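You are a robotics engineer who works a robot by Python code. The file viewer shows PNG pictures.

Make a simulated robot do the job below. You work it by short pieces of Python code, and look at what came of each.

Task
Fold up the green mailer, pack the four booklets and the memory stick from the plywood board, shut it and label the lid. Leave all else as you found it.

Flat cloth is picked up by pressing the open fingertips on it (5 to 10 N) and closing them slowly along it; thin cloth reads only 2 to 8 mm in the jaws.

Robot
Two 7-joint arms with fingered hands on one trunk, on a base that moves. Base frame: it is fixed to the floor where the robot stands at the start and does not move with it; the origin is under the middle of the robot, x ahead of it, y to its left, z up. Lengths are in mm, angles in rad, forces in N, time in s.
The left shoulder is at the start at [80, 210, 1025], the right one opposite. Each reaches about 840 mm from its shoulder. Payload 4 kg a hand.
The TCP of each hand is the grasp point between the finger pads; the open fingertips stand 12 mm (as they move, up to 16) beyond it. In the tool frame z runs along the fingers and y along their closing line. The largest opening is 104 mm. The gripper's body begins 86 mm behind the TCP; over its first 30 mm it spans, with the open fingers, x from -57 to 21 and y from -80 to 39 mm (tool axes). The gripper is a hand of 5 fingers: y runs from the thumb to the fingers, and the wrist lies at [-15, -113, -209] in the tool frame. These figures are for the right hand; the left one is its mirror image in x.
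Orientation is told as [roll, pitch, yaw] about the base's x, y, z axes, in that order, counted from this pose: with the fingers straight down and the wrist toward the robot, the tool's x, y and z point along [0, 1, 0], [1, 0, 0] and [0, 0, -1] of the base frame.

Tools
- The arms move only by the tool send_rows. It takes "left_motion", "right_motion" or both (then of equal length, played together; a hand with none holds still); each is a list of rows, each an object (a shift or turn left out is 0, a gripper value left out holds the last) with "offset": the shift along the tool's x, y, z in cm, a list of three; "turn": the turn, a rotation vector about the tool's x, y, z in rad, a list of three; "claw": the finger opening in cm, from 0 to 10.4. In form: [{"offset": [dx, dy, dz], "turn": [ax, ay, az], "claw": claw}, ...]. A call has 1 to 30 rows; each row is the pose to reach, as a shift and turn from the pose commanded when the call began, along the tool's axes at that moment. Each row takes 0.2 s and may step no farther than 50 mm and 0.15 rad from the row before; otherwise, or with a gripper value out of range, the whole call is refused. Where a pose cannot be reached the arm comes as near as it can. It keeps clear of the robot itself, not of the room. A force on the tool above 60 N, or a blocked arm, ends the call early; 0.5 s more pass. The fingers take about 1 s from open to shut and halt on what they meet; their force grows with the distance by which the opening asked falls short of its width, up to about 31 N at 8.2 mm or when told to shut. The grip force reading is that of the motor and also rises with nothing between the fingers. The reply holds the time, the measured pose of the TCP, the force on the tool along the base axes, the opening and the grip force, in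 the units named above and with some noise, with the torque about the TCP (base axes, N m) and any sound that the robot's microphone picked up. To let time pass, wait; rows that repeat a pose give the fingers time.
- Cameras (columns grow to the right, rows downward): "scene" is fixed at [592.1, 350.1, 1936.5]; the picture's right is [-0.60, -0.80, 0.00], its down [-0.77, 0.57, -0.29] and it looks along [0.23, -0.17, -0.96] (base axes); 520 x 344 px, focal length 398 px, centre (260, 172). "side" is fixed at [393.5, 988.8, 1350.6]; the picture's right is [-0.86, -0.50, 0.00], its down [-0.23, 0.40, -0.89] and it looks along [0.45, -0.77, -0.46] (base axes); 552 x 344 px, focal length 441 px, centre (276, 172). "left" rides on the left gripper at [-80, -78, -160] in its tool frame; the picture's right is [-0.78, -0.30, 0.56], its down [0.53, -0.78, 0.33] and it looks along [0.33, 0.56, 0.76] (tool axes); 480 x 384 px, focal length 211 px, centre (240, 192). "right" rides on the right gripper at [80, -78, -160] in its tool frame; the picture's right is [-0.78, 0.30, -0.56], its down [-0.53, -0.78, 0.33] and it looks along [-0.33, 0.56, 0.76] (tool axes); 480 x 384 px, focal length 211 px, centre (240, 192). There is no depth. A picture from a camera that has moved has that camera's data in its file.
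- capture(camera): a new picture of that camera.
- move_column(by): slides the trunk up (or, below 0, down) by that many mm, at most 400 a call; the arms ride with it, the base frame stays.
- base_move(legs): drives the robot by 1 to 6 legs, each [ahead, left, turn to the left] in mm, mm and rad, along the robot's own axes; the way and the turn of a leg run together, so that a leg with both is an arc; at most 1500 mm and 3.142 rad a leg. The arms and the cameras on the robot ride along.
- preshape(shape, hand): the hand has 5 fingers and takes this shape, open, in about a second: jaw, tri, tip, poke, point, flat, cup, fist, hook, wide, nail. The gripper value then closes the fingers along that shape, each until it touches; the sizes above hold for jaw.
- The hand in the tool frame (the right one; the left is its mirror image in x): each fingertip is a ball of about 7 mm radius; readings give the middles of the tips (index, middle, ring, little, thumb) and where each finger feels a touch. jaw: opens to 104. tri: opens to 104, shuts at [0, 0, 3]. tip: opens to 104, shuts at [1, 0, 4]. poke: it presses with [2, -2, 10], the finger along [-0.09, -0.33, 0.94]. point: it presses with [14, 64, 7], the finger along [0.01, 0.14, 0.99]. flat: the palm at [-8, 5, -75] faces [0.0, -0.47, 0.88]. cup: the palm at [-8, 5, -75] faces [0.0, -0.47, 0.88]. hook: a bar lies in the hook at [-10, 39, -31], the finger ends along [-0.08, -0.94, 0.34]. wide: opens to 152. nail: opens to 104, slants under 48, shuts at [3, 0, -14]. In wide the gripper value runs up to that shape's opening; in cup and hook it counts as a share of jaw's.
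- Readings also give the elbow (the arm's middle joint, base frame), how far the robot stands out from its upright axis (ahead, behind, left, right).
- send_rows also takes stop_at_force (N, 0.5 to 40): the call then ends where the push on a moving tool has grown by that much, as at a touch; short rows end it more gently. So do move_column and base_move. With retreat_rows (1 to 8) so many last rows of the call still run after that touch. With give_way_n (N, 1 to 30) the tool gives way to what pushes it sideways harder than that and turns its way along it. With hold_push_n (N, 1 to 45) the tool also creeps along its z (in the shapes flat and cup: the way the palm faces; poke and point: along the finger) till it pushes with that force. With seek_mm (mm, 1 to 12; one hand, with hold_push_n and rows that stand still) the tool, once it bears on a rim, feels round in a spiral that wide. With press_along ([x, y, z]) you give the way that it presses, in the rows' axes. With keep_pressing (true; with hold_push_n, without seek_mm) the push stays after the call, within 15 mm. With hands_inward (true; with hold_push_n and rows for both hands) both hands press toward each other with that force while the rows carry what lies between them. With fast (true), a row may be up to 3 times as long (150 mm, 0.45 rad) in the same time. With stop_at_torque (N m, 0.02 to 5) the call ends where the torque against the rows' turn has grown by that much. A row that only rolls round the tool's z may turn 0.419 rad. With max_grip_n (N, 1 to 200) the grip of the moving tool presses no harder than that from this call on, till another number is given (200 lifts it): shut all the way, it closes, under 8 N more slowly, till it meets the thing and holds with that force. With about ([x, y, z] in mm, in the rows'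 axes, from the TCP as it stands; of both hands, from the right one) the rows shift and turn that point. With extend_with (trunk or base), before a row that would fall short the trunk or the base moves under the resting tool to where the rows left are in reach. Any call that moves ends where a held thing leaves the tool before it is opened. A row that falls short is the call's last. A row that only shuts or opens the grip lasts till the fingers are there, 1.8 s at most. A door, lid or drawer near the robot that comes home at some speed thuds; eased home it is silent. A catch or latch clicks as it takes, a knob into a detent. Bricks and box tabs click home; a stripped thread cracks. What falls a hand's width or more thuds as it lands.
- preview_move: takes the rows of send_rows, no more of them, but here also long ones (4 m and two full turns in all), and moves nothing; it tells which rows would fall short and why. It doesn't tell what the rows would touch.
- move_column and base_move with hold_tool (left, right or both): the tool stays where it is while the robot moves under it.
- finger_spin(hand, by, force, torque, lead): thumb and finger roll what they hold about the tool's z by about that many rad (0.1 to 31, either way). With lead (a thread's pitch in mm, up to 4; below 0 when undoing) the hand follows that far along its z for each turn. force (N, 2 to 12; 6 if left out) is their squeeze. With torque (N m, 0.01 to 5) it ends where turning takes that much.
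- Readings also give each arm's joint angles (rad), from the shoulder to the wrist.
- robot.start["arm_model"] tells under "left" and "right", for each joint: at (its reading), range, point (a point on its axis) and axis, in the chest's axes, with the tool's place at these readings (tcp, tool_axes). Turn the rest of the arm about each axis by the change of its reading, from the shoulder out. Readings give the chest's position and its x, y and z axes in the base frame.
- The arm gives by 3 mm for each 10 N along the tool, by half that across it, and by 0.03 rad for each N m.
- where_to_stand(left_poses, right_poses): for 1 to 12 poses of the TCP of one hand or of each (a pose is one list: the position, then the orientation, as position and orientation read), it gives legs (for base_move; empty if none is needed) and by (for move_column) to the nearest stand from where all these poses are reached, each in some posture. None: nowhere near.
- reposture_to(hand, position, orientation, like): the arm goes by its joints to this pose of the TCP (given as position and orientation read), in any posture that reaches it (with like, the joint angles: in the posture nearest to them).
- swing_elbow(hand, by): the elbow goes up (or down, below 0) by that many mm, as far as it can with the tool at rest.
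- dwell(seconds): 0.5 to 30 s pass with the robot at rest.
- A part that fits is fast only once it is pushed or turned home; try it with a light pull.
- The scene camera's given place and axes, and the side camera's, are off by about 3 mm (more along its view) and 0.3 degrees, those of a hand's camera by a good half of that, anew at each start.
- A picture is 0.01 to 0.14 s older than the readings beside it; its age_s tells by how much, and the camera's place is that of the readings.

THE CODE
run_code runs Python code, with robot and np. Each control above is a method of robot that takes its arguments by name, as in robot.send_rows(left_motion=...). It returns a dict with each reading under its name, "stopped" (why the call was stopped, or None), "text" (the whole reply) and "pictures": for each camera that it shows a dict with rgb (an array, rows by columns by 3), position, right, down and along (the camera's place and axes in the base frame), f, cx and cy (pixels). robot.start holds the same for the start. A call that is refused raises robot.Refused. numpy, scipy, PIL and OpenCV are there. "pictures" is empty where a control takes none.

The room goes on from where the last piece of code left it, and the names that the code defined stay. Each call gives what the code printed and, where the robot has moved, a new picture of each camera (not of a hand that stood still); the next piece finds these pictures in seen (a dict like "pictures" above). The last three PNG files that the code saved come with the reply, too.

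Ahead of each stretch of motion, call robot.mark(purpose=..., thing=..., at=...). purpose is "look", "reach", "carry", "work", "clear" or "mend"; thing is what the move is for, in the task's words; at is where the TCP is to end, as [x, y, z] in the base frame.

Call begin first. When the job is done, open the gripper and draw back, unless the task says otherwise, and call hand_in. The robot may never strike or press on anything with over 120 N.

Request:
begin()

```text
The code runs in /workdir/runs/start0.
time_s: 0.0
left_position: [438.2, 417.4, 1075.7]
left_orientation: [-0.001, 0.003, 0.0]
left_wrist_force: [0.3, 0.0, -0.3]
left_moment: [0.01, -0.01, -0.03]
left_width: 103.7
left_gripper_force: 0.1
left_shape: jaw
left_fingertips: [[-6.4, 58.9, 2.6], [11.2, 59.0, 4.0], [27.8, 59.3, -0.1], [43.1, 57.0, -18.8], [0.5, -58.8, 2.6]]
left_joint angles: [1.157, 1.618, -0.492, 1.466, 1.29, -2.012, 0.147]
left_elbow: [191.8, 489.0, 1020.4]
right_position: [492.4, 5.4, 1080.7]
right_orientation: [-0.001, 0.0, 0.0]
right_wrist_force: [-0.1, -0.3, 0.2]
right_moment: [0.0, 0.0, 0.02]
right_width: 103.6
right_gripper_force: 0.0
right_shape: jaw
right_fingertips: [[6.2, 58.3, 3.2], [-10.7, 59.2, 4.0], [-27.2, 59.4, 0.4], [-42.8, 56.9, -20.4], [0.4, -58.5, 1.7]]
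right_joint angles: [0.086, 1.895, -0.944, 1.34, 1.082, -2.014, 1.049]
right_elbow: [368.1, -253.1, 1108.6]
trunk travel left (down, up): [-400.0, 440.0]
robot x, y, heading: [1.0, 0.7, -0.003]
stands out: [570.0, 270.0, 553.0, 321.0]
chest position: [2.1, 2.2, 1023.6]
chest axes: [[1.0, 0.0, -0.0026], [0.0, 1.0, -0.0013], [0.0026, 0.0013, 1.0]]
at 0 s; pictures: scene, right, left, side
```

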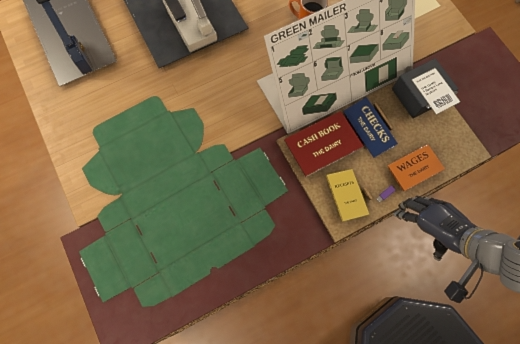

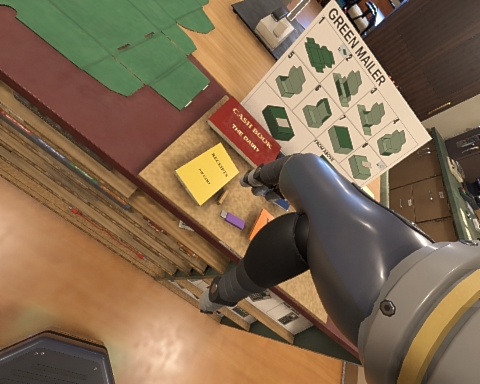

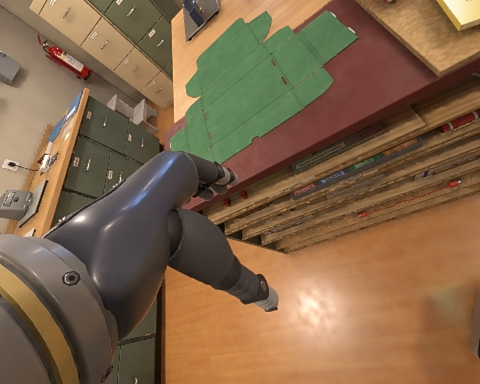

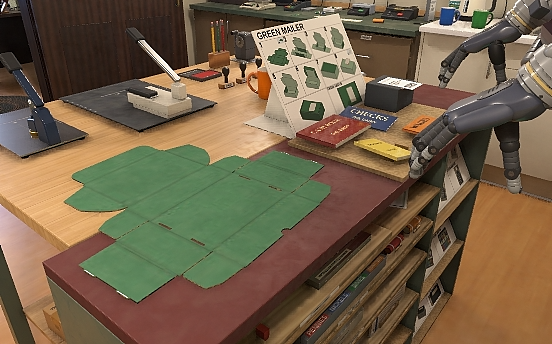

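```python
from PIL import Image
import cv2, os
print(robot.start.keys())
P=robot.start['pictures']
for k,v in P.items():
    print(k,{a:(b if a!='rgb' else b.shape) for a,b in v.items()})
def up(rgb,box=None,s=4,name='a.png'):
    im=Image.fromarray(np.asarray(rgb).astype(np.uint8))
    if box: im=im.crop(box)
    im=im.resize((int(im.width*s),int(im.height*s)),Image.LANCZOS)
    im.save(name); return im
up(P['scene']['rgb'],(250,0,440,140),7,'a.png')
up(P['right']['rgb'],(230,0,440,200),6,'b.png')
up(P['scene']['rgb'],(60,80,300,320),5,'c.png')
print(robot.start['arm_model'])
print(robot.start['text'])
```

```text
dict_keys(['stopped', 'text', 'time_s', 'left_position', 'left_orientation', 'left_wrist_force', 'left_moment', 'left_width', 'left_gripper_force', 'left_shape', 'left_fingertips', 'left_joint angles', 'left_elbow', 'right_position', 'right_orientation', 'right_wrist_force', 'right_moment', 'right_width', 'right_gripper_force', 'right_shape', 'right_fingertips', 'right_joint angles', 'right_elbow', 'trunk travel left (down, up)', 'robot x, y, heading', 'stands out', 'chest position', 'chest axes', 'pictures', 'arm_model'])
scene {'position': array([ 592.1,  350.1, 1936.5]), 'right': array([-0.5984, -0.8012,  0.    ]), 'down': array([-0.767 ,  0.5729, -0.289 ]), 'along': array([ 0.2316, -0.1729, -0.9573]), 'f': 398.5, 'cx': 260.0, 'cy': 172.0, 'age_s': 0.119, 'rgb': (344, 520, 3)}
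right {'position': array([ 414.9,   85.3, 1241.4]), 'right': array([ 0.2978, -0.7759,  0.5561]), 'down': array([-0.7765, -0.5358, -0.3317]), 'along': array([ 0.5553, -0.333 , -0.762 ]), 'f': 211.1, 'cx': 240.0, 'cy': 192.0, 'age_s': 0.111, 'rgb': (384, 480, 3)}
left {'position': array([ 361.2,  338.3, 1235.2]), 'right': array([-0.2985, -0.7765, -0.5549]), 'down': array([-0.7776,  0.535 , -0.3303]), 'along': array([ 0.5534,  0.3329, -0.7635]), 'f': 211.1, 'cx': 240.0, 'cy': 192.0, 'age_s': 0.111, 'rgb': (384, 480, 3)}
side {'position': array([ 393.5,  988.8, 1350.6]), 'right': array([-0.8649, -0.5019,  0.    ]), 'down': array([-0.2321,  0.3999, -0.8867]), 'along': array([ 0.445 , -0.7669, -0.4624]), 'f': 441.3, 'cx': 276.0, 'cy': 172.0, 'age_s': 0.118, 'rgb': (344, 552, 3)}
{'left': {'at': [1.15663, 1.61809, -0.49253, 1.46573, 1.28997, -2.01324, 0.14608], 'range': [[-1.8675, 1.8675], [-1.15192, 2.16421], [-2.56563, 2.56563], [0.03491, 2.56563], [-2.86234, 2.86234], [-2.00713, 2.00713], [-3.00197, 3.00197]], 'point': [[77.1, 208.6, 70.6], [77.3, 208.7, 0.6], [113.5, 290.9, 5.0], [189.6, 487.6, -2.2], [226.0, 456.2, 83.3], [318.6, 429.2, 263.1], [360.9, 429.2, 207.3]], 'axis': [[-0.0026, -0.0013, 1.0], [0.9155, -0.4024, 0.0019], [-0.4018, -0.9144, -0.0495], [0.8169, -0.3335, -0.4707], [-0.4537, 0.1324, -0.8813], [-0.1159, -0.9893, -0.089], [-0.6043, -0.0009, 0.7968]], 'slides': [False, False, False, False, False, False, False], 'tcp': [432.7, 414.4, 54.2], 'tool_axes': [[0.0, 1.0, 0.0011], [1.0, 0.0, 0.0031], [0.0031, 0.0011, -1.0]]}, 'right': {'at': [0.08535, 1.89595, -0.9437, 1.34059, 1.0828, -2.01394, 1.04824], 'range': [[-1.8675, 1.8675], [-1.15192, 2.16421], [-2.56563, 2.56563], [0.03491, 2.56563], [-2.86234, 2.86234], [-2.00713, 2.00713], [-3.00197, 3.00197]], 'point':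 [[77.1, -211.4, 70.0], [77.3, -211.3, 0.0], [162.2, -218.7, 29.0], [362.7, -252.1, 85.4], [353.3, -171.7, 140.8], [373.5, -12.3, 266.4], [415.9, -12.1, 210.6]], 'axis': [[0.0026, 0.0013, -1.0], [-0.0852, -0.9964, -0.0015], [0.9433, -0.0812, 0.3218], [-0.3097, -0.5636, 0.7658], [0.0992, 0.7818, 0.6156], [0.69, -0.4998, 0.5236], [0.6052, 0.0015, -0.7961]], 'slides': [False, False, False, False, False, False, False], 'tcp': [487.9, 3.1, 57.6], 'tool_axes': [[-0.0003, 1.0, 0.0017], [1.0, 0.0003, 0.0042], [0.0042, 0.0017, -1.0]]}}
time_s: 0.0
left_position: [438.2, 417.4, 1075.7]
left_orientation: [-0.001, 0.003, 0.0]
left_wrist_force: [0.3, 0.0, -0.3]
left_moment: [0.01, -0.01, -0.03]
left_width: 103.7
left_gripper_force: 0.1
left_shape: jaw
left_fingertips: [[-6.4, 58.9, 2.6], [11.2, 59.0, 4.0], [27.8, 59.3, -0.1], [43.1, 57.0, -18.8], [0.5, -58.8, 2.6]]
left_joint angles: [1.157, 1.618, -0.492, 1.466, 1.29, -2.012, 0.147]
left_elbow: [191.8, 489.0, 1020.4]
right_position: [492.4, 5.4, 1080.7]
right_orientation: [-0.001, 0.0, 0.0]
right_wrist_force: [-0.1, -0.3, 0.2]
right_moment: [0.0, 0.0, 0.02]
right_width: 103.6
right_gripper_force: 0.0
right_shape: jaw
right_fingertips: [[6.2, 58.3, 3.2], [-10.7, 59.2, 4.0], [-27.2, 59.4, 0.4], [-42.8, 56.9, -20.4], [0.4, -58.5, 1.7]]
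right_joint angles: [0.086, 1.895, -0.944, 1.34, 1.082, -2.014, 1.049]
right_elbow: [368.1, -253.1, 1108.6]
trunk travel left (down, up): [-400.0, 440.0]
robot x, y, heading: [1.0, 0.7, -0.003]
stands out: [570.0, 270.0, 553.0, 321.0]
chest position: [2.1, 2.2, 1023.6]
chest axes: [[1.0, 0.0, -0.0026], [0.0, 1.0, -0.0013], [0.0026, 0.0013, 1.0]]
at 0 s; pictures: a.png, b.png, c.png
```

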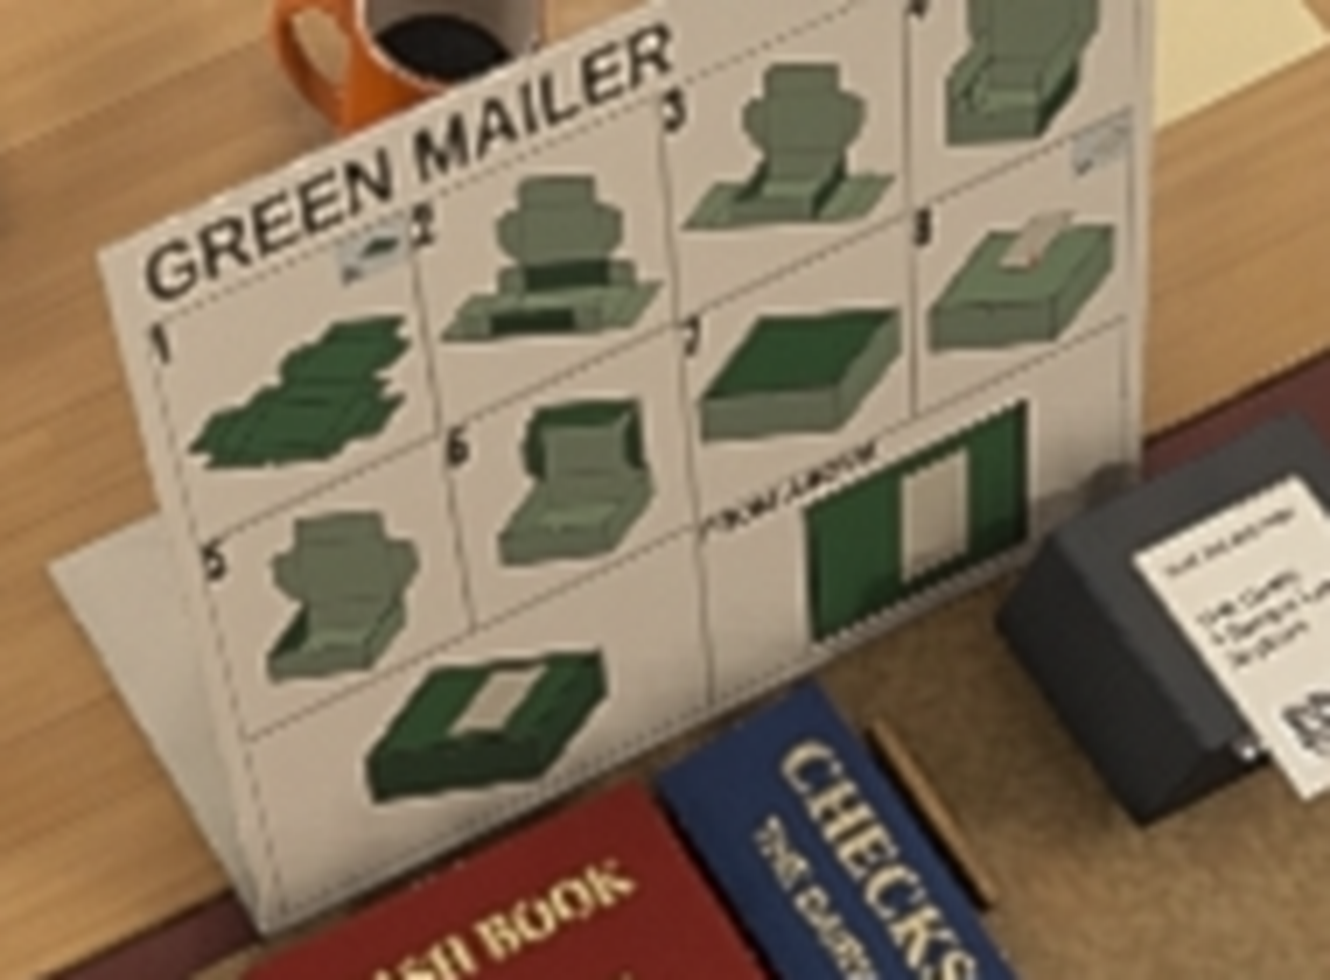

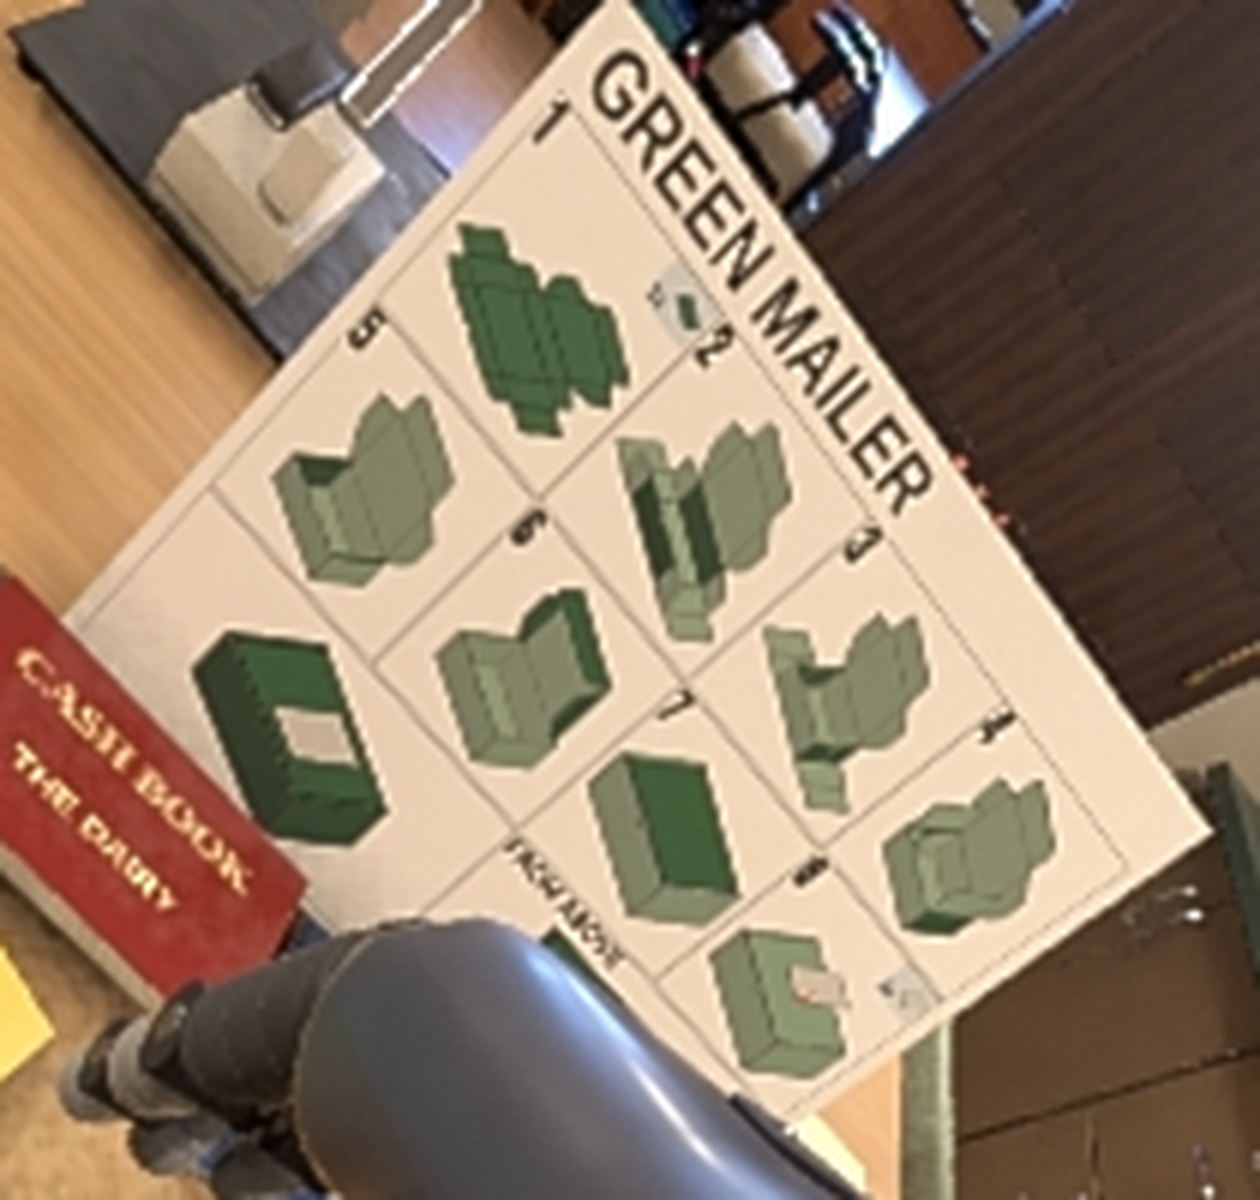

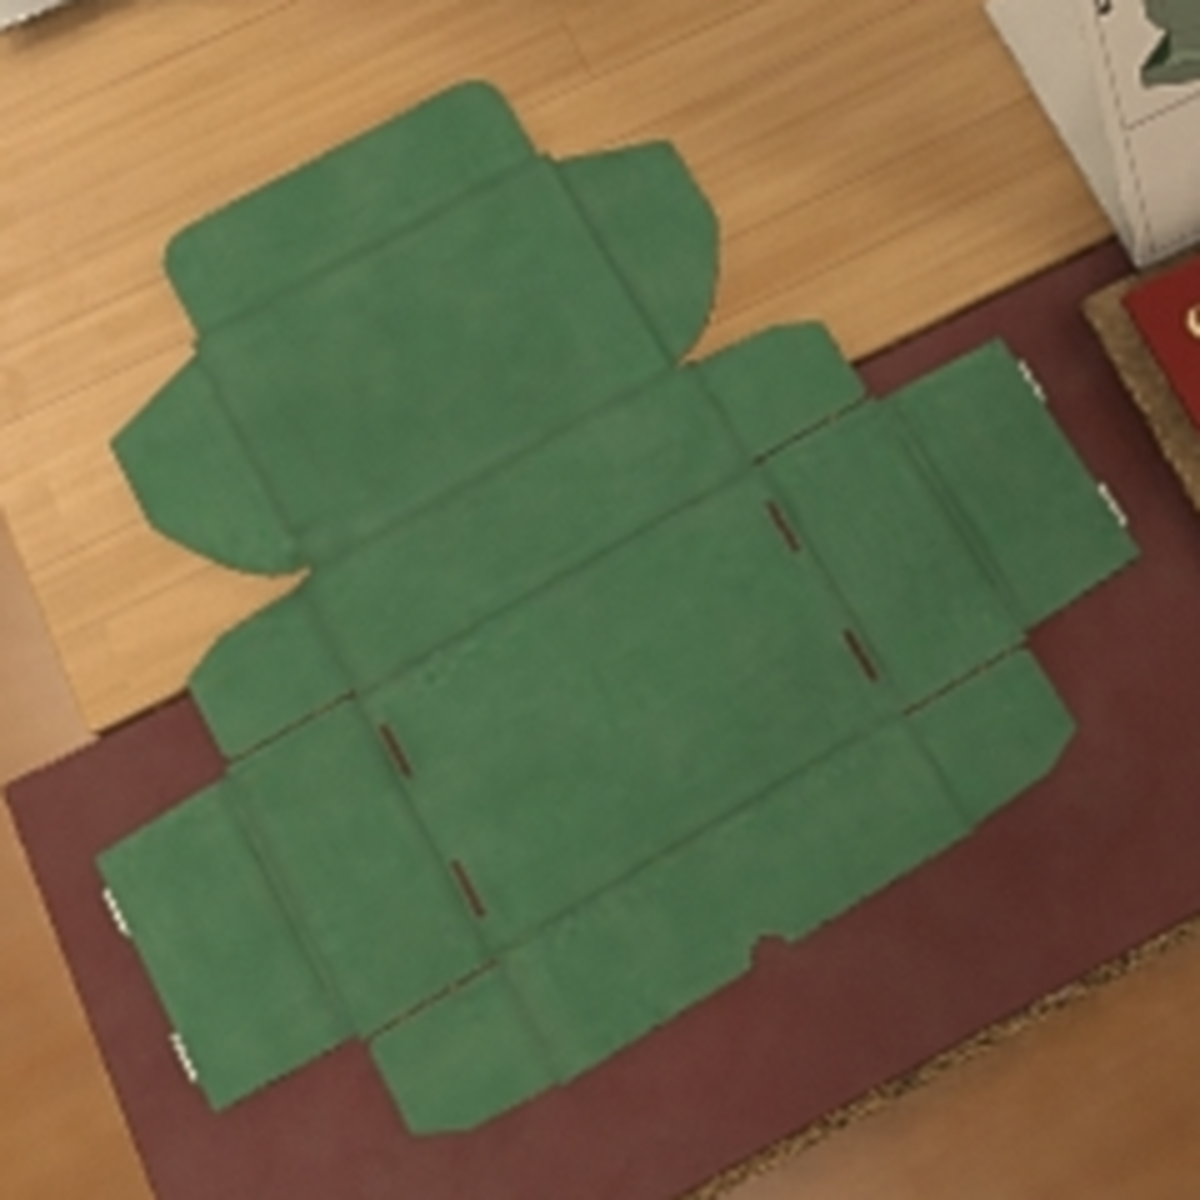

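```python
def cap(cam,n=1):
    acc=None
    for i in range(n):
        r=robot.capture(camera=cam)
        p=r['pictures'][cam]
        acc=p['rgb'].astype(float) if acc is None else acc+p['rgb']
    p=dict(p); p['rgb']=(acc/n).round().astype(np.uint8); return p
S0={c:cap(c,8) for c in ['scene','side','left','right']}
def ray(c,u,v):
    d=np.array(c['along'])+np.array(c['right'])*(u-c['cx'])/c['f']+np.array(c['down'])*(v-c['cy'])/c['f']
    return np.array(c['position'],float),d/np.linalg.norm(d)
def onz(c,u,v,z):
    o,d=ray(c,u,v); return o+d*(z-o[2])/d[2]
def proj(c,p):
    q=np.array(p,float)-c['position']; a=q@c['along']
    return np.array([c['cx']+c['f']*(q@c['right'])/a, c['cy']+c['f']*(q@c['down'])/a]).T
def tri(obs):
    A=np.zeros((3,3));b=np.zeros(3)
    for c,u,v in obs:
        o,d=ray(c,u,v);M=np.eye(3)-np.outer(d,d);A+=M;b+=M@o
    p=np.linalg.solve(A,b)
    return p,[np.round(proj(c,p)-[u,v],2) for c,u,v in obs]
up(S0['side']['rgb'],(50,120,350,320),5,'a.png')
up(S0['side']['rgb'],(230,0,470,190),6,'b.png')
up(S0['scene']['rgb'],(270,50,500,250),6,'c.png')
```

```text
at 0 s; pictures: a.png, b.png, c.png
```

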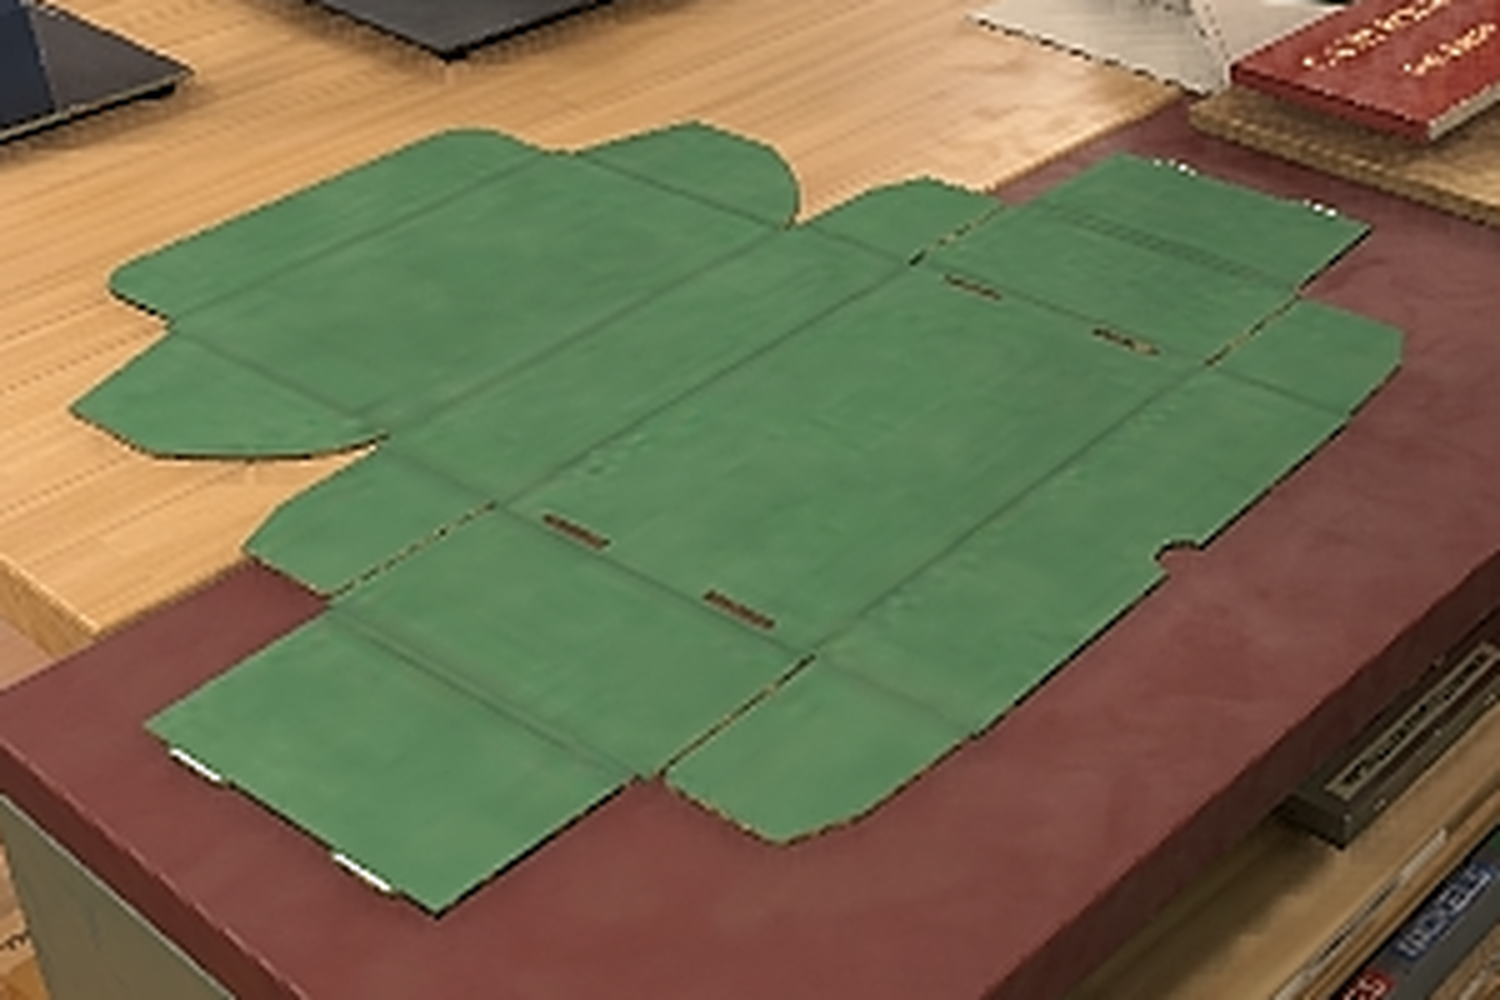

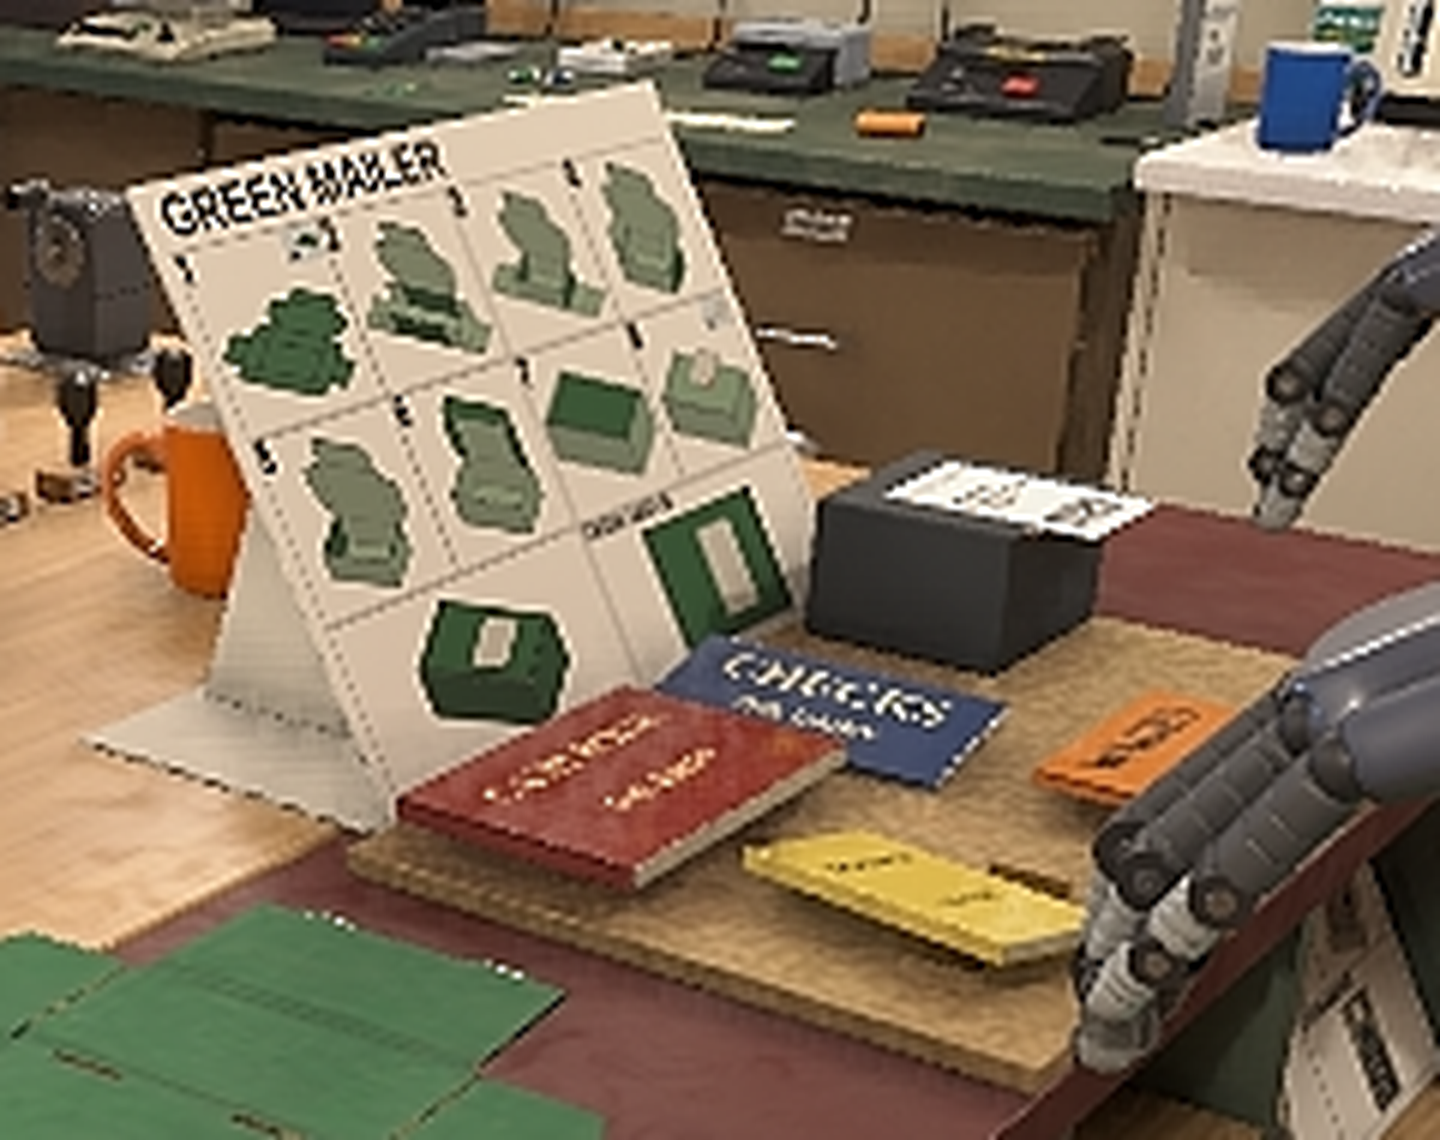

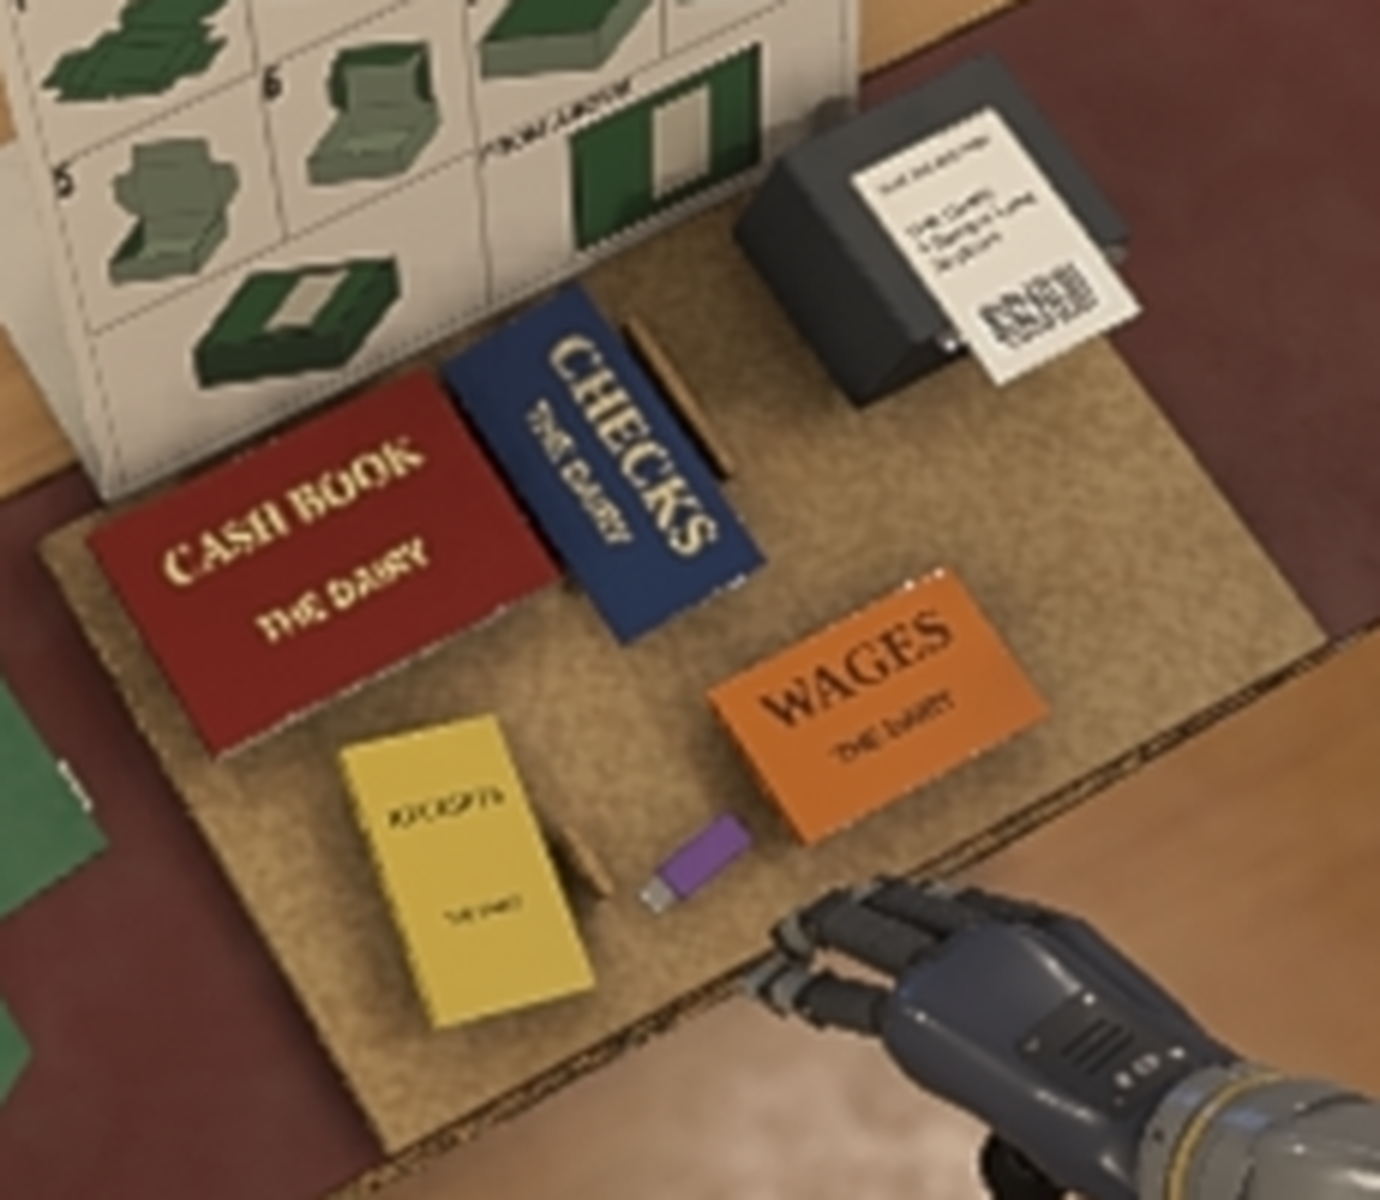

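```python
np.set_printoptions(precision=1,suppress=True)
sc,sd=S0['scene'],S0['side']
def A(x,y): return (sc,60+x/5,80+y/5)
def B(x,y): return (sd,50+x/5,120+y/5)
pairs={'L inner far':(A(96,858),B(145,725)),'L inner near':(A(218,1111),B(437,912)),'R inner far':(A(1001,339),B(1117,153)),'R inner near':(A(1140,551),B(1372,228)),
'base LF':(A(357,693),B(497,505)),'base LN':(A(497,962),B(815,657)),'base RF':(A(755,463),B(910,264)),'base RN':(A(903,714),B(1207,364)),
'Lflap':(A(110,443),B(70,410)),'Rflap':(A(668,141),B(697,122))}
for k,v in pairs.items():
    print(k,*tri(v))
def A2(x,y): return (sc,270+x/6,50+y/6)
def B2(x,y): return (sd,230+x/6,y/6)
pairs={'red FL':(A2(87,540),B2(398,800)),'red NL':(A2(217,757),B2(633,872)),'red NR':(A2(560,578),B2(845,740)),'red FR':(A2(425,366),B2(622,686)),
'blue FR':(A2(575,282),B2(712,635)),'blue NR':(A2(767,565),B2(1010,707)),'blue NL':(A2(626,647),B2(937,787)),
'yel FL':(A2(341,748),B2(745,848)),'yel NL':(A2(437,1027),B2(1000,953)),'yel FR':(A2(494,714),B2(865,830)),
'or FL':(A2(706,692),B2(1035,770)),'or FR':(A2(950,565),B2(1150,692)),
'lab FL':(A2(852,177),B2(885,494)),'lab FR':(A2(990,107),B2(945,462)),'lab NR':(A2(1140,311),B2(1158,503)),'lab NL':(A2(1000,384),B2(1098,541)),
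'board FL':(A2(40,540),B2(345,850)),'board NL':(A2(392,1155),B2(1035,1068))}
for k,v in pairs.items():
    print(k,*tri(v))
```

```text
L inner far [951.5 663.5 889.2] [array([0.7, 0.2]), array([-1.2, -0.2])]
L inner near [806.3 676.8 890. ] [array([0.2, 0.1]), array([-0.5, -0.1])]
R inner far [904.7 117.7 884.3] [array([-0.5, -0.3]), array([0.6, 0.1])]
R inner near [759.9 130.1 884.3] [array([-0.1, -0.1]), array([0.1, 0. ])]
base LF [945.9 511.1 887.3] [array([0.3, 0.1]), array([-0.5, -0.1])]
base LN [784.4 526.5 889.3] [array([0.1, 0. ]), array([-0.1, -0. ])]
base RF [926.3 269.5 884.6] [array([-0.1, -0.1]), array([0.1, 0.1])]
base RN [764.1 285.9 887.7] [array([-0.1, -0. ]), array([0.1, 0. ])]
Lflap [1146.   546.7  886.7] [array([0.8, 0.2]), array([-1.1, -0.3])]
Rflap [1113.6  198.   886.5] [array([0.6, 0.3]), array([-0.7, -0.2])]
red FL [872.9  57.5 916.4] [array([-0.3, -0.2]), array([0.3, 0.1])]
red NL [757.1  74.2 915.3] [array([-0.3, -0.2]), array([0.4, 0.1])]
red NR [ 730.1 -102.6  917.7] [array([-0.5, -0.3]), array([0.6, 0.1])]
red FR [ 847.6 -122.8  915.3] [array([-0.3, -0.2]), array([0.4, 0.1])]
blue FR [ 837.  -206.9  917.5] [array([-0., -0.]), array([0., 0.])]
blue NR [ 678.6 -182.5  917.2] [array([-0.5, -0.3]), array([0.6, 0. ])]
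blue NL [ 689.  -112.6  900. ] [array([-0.5, -0.3]), array([0.6, 0.1])]
yel FL [727.5  27.2 914.5] [array([-0.4, -0.2]), array([0.5, 0.1])]
yel NL [606.7  74.3 915.7] [array([-0.6, -0.4]), array([0.8, 0.1])]
yel FR [699.5 -42.4 902.9] [array([-0.2, -0.1]), array([0.2, 0. ])]
or FL [ 649.6 -121.6  913. ] [array([-0.3, -0.2]), array([0.4, 0. ])]
or FR [ 629.9 -252.4  911.3] [array([-0.8, -0.5]), array([0.9, 0. ])]
lab FL [ 789.6 -314.4  968.9] [array([-0.1, -0.1]), array([0.1, 0. ])]
lab FR [ 780.  -389.4  968.9] [array([-0.7, -0.5]), array([0.7, 0. ])]
lab NR [ 664.5 -371.5  968.2] [array([-0.6, -0.4]), array([0.6, 0. ])]
lab NL [ 675.8 -297.9  966.2] [array([-0.4, -0.2]), array([0.4, 0. ])]
board FL [892.4  68.4 893.1] [array([-0.3, -0.1]), array([0.3, 0.1])]
board NL [576.8 120.7 896.2] [array([-0.8, -0.6]), array([1.2, 0.1])]
at 0 s; pictures: none, as the robot has not moved
```

```python
from PIL import ImageDraw
def ortho(c,z,xr,yr,s=2,name=None,grid=50,org=(0,0),ang=0):
    # image: up = +x(local), left = +y(local)
    xs=np.arange(xr[1],xr[0],-1/s); ys=np.arange(yr[1],yr[0],-1/s)
    X,Y=np.meshgrid(xs,ys,indexing='ij')
    ca,sa=np.cos(ang),np.sin(ang)
    Pn=np.stack([org[0]+ca*X-sa*Y,org[1]+sa*X+ca*Y,np.full_like(X,z)],-1).reshape(-1,3)
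    uv=proj(c,Pn).reshape(X.shape+(2,)).astype(np.float32)-0.5
    im=cv2.remap(c['rgb'],uv[...,0],uv[...,1],cv2.INTER_CUBIC)
    im=Image.fromarray(im); d=ImageDraw.Draw(im)
    if grid:
        for x in range(int(np.ceil(xr[0]/grid))*grid,int(xr[1])+1,grid):
            d.text((2,(xr[1]-x)*s-5),str(x),fill=(255,255,255))
            for y in range(int(np.ceil(yr[0]/grid))*grid,int(yr[1])+1,grid):
                px,py=(yr[1]-y)*s,(xr[1]-x)*s
                d.line([px-3,py,px+3,py],fill=(255,255,0));d.line([px,py-3,px,py+3],fill=(255,255,0))
        for y in range(int(np.ceil(yr[0]/grid))*grid,int(yr[1])+1,grid):
            d.text(((yr[1]-y)*s-8,2),str(y),fill=(255,255,255))
    if name: im.save(name)
    return im
ortho(sc,887,(500,1300),(-480,800),1.2,'a.png')
ang=np.arctan2(-(161.5*0+ (526.5-511.1)+(285.9-269.5))/2,(945.9-784.4+926.3-764.1)/2); print(ang)
ortho(sc,887,(-180,400),(-320,320),2,'b.png',org=(855,398),ang=-0.09)
ortho(sd,887,(-180,400),(-320,320),2,'c.png',org=(855,398),ang=-0.09)
```

```text
-0.0979248950808927
at 0 s; pictures: a.png, b.png, c.png
```

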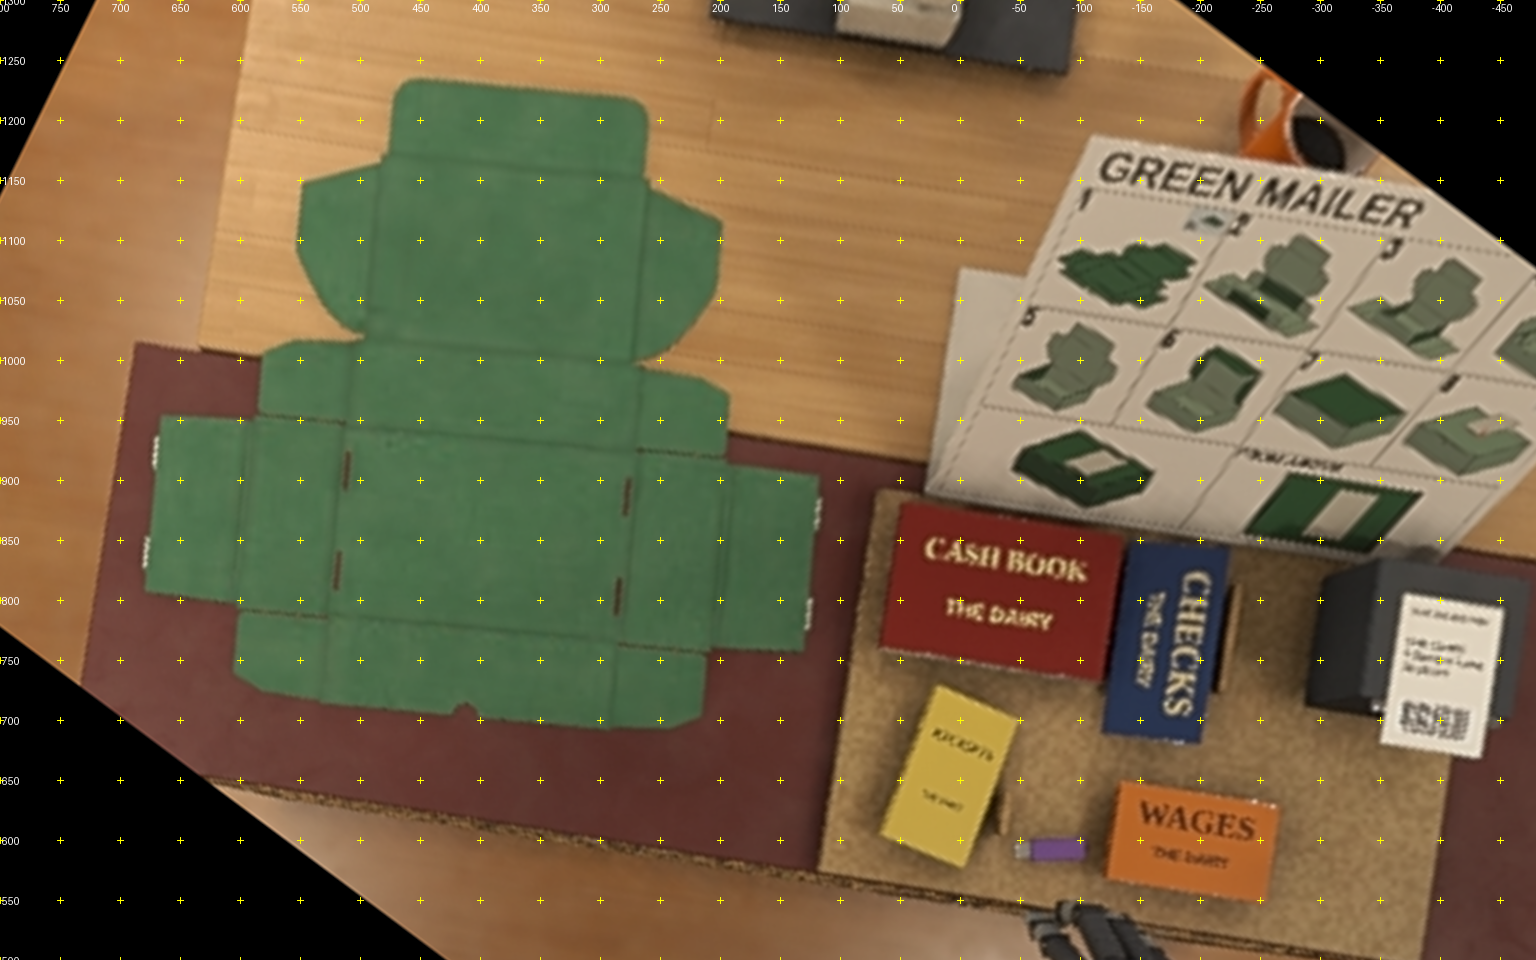

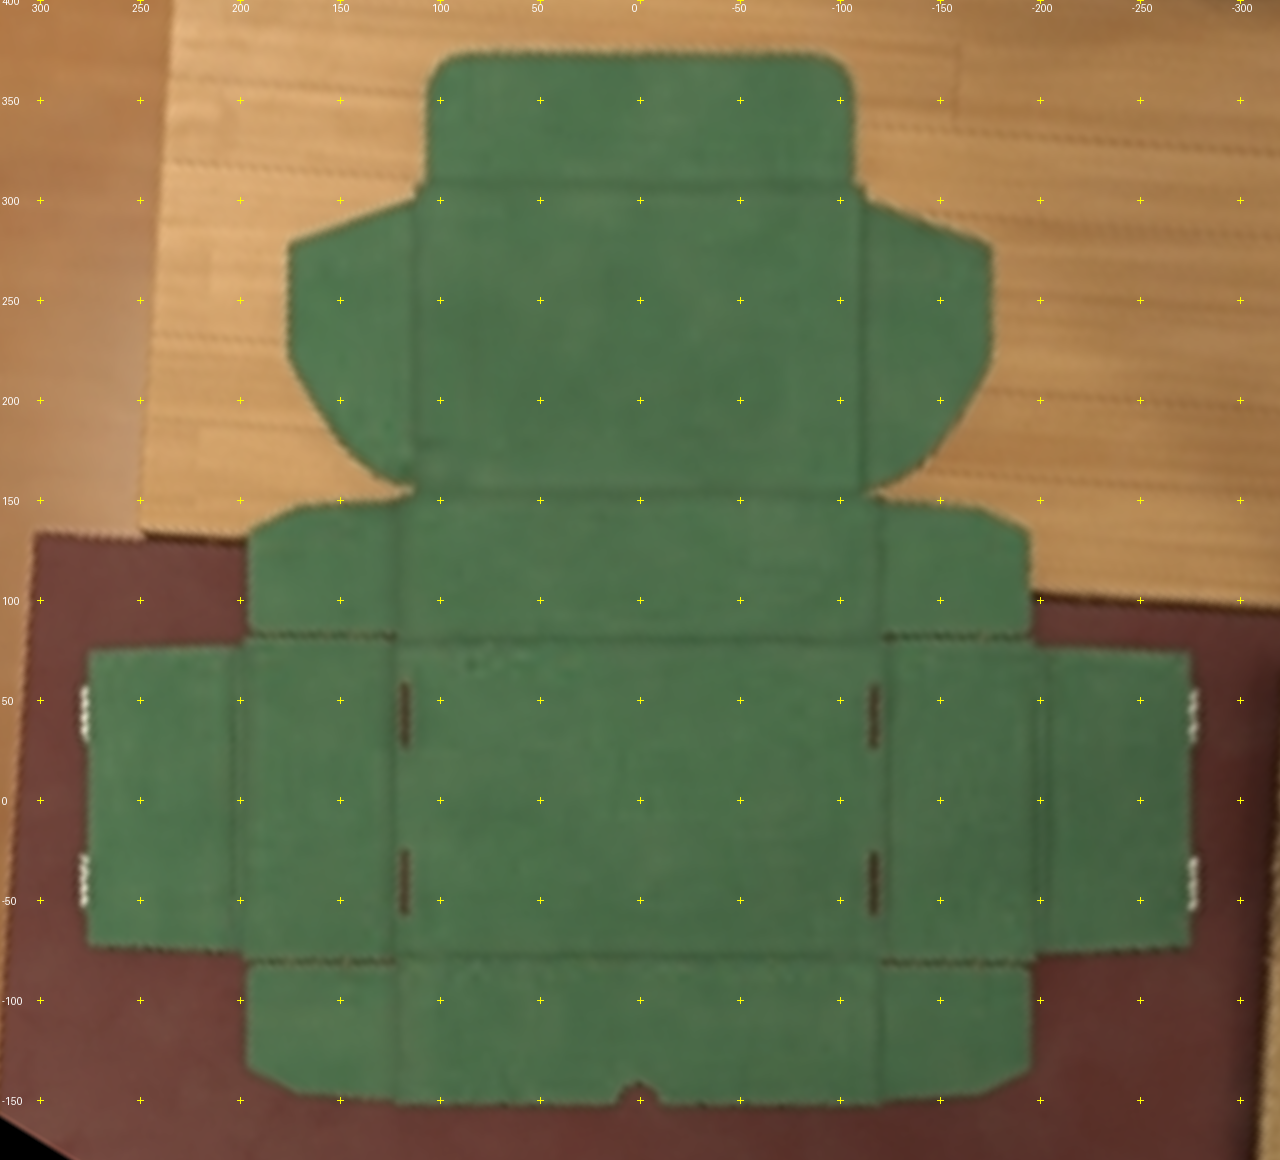

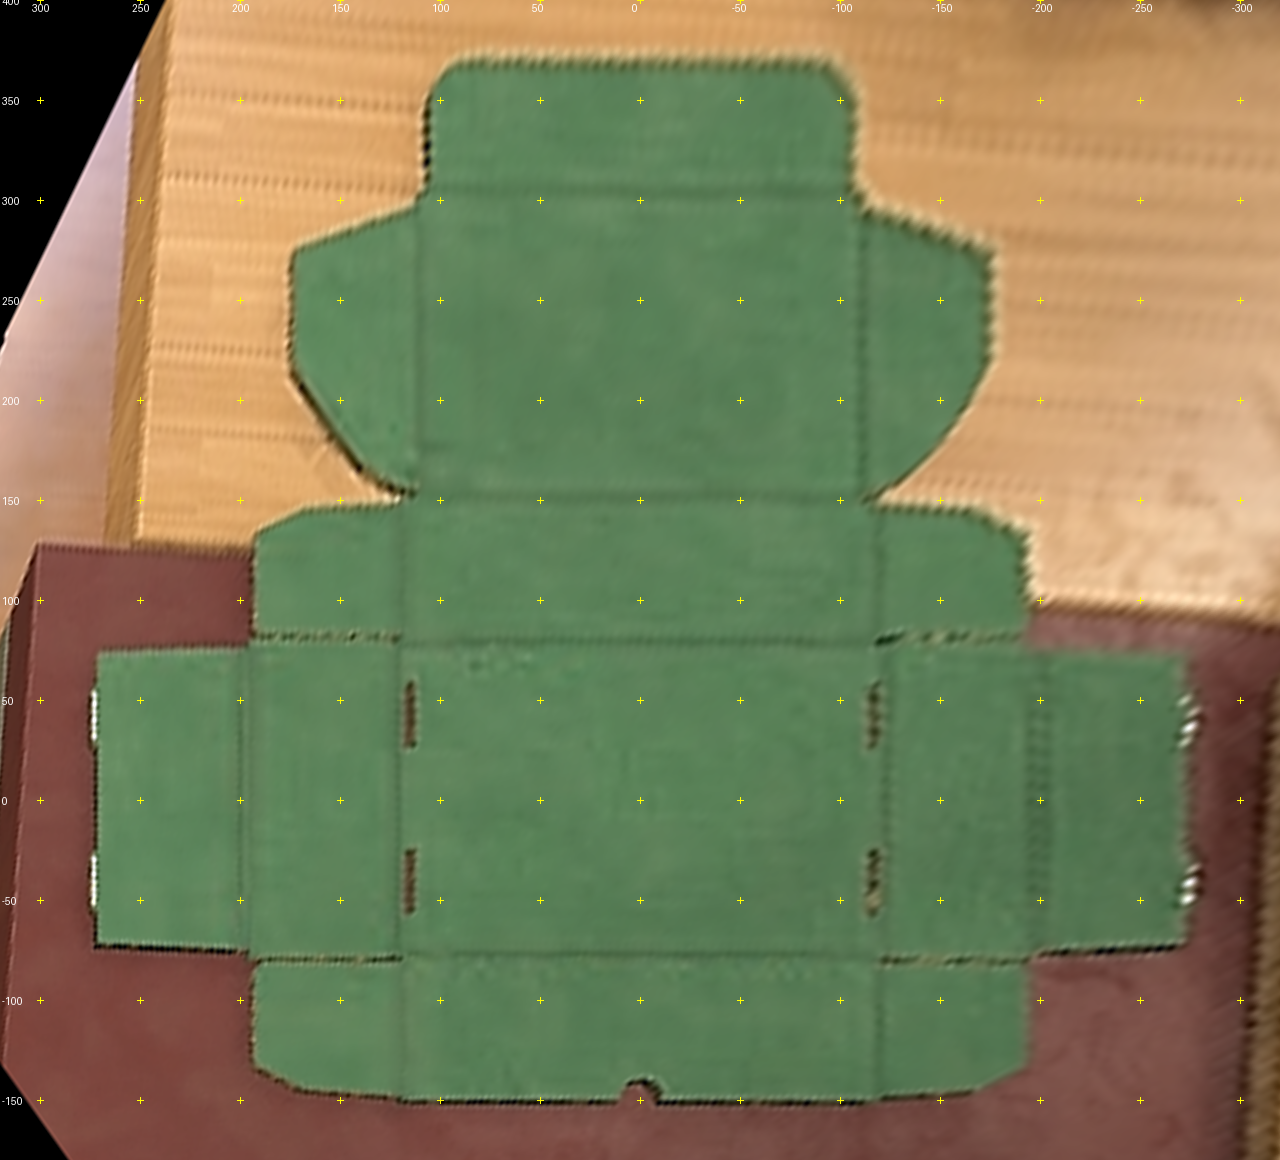

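```python
import time
from scipy.spatial.transform import Rotation as Rot, Slerp
from scipy.optimize import least_squares
R0=np.array([[0,1,0],[1,0,0],[0,0,-1.]]).T
def Rz(a): return Rot.from_rotvec([0,0,a]).as_matrix()
def Ry(a): return Rot.from_rotvec([0,a,0]).as_matrix()
def Rx(a): return Rot.from_rotvec([a,0,0]).as_matrix()
def o2R(o): return Rot.from_euler('xyz',o).as_matrix()@R0
def R2o(R): return Rot.from_matrix(R@R0.T).as_euler('xyz')
AM=robot.start['arm_model']
def fk(h,q):
    m=AM[h]; R=np.eye(3); t=np.zeros(3); pts=[]
    for i in range(7):
        p=np.array(m['point'][i]); a=np.array(m['axis'][i]); a=a/np.linalg.norm(a)
        pts.append(R@p+t)
        Ri=Rot.from_rotvec(a*(q[i]-m['at'][i])).as_matrix()
        t=R@(p-Ri@p)+t; R=R@Ri
    return R@np.array(m['tcp'])+t, R@np.array(m['tool_axes']).T, np.array(pts)
def ik(h,p,R,chest,head,q0=None,w=0.5):
    m=AM[h]; lo,hi=np.array(m['range']).T
    pl=Rz(-head)@(np.array(p)-chest); Rl=Rz(-head)@R
    if q0 is None: q0=np.array(m['at'])
    q0=np.clip(q0,lo+.02,hi-.02); mid=(lo+hi)/2; half=(hi-lo)/2
    def f(q):
        a,b,_=fk(h,q)
        return np.r_[a-pl,200*Rot.from_matrix(b@Rl.T).as_rotvec(),w*((q-mid)/half)**3*4]
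    s=least_squares(f,q0,bounds=(lo,hi),max_nfev=60)
    r=f(s.x); return s.x,np.linalg.norm(r[:6]),np.min(np.minimum(s.x-lo,hi-s.x))
# base front in the scene picture
for z in (150,250,300):
    print(z,[onz(sc,u,v,z).round() for u,v in [(356,330),(388,297),(452,308),(482,340)]])
print([onz(sc,*A(x,y)[1:],886).round() for x,y in [(5,790),(155,1195),(700,1195),(1195,920)]])
print(np.array(robot.start['chest axes']))
up(S0['left']['rgb'],(150,0,400,330),4,'a.png')
up(S0['side']['rgb'],(380,0,552,210),6,'b.png')
up(S0['right']['rgb'],(130,70,360,330),5,'c.png')
```

```text
150 [array([231., 119., 150.]), array([249., -77., 150.]), array([  53., -265.,  150.]), array([-112., -275.,  150.])]
250 [array([251., 132., 250.]), array([268., -53., 250.]), array([  83., -230.,  250.]), array([ -72., -240.,  250.])]
300 [array([261., 138., 300.]), array([278., -41., 300.]), array([  99., -213.,  300.]), array([ -53., -223.,  300.])]
[array([1014.,  687.,  886.]), array([792., 724., 886.]), array([630., 507., 886.]), array([588., 228., 886.])]
[[ 1.  0. -0.]
 [ 0.  1. -0.]
 [ 0.  0.  1.]]
at 0 s; pictures: a.png, b.png, c.png
```

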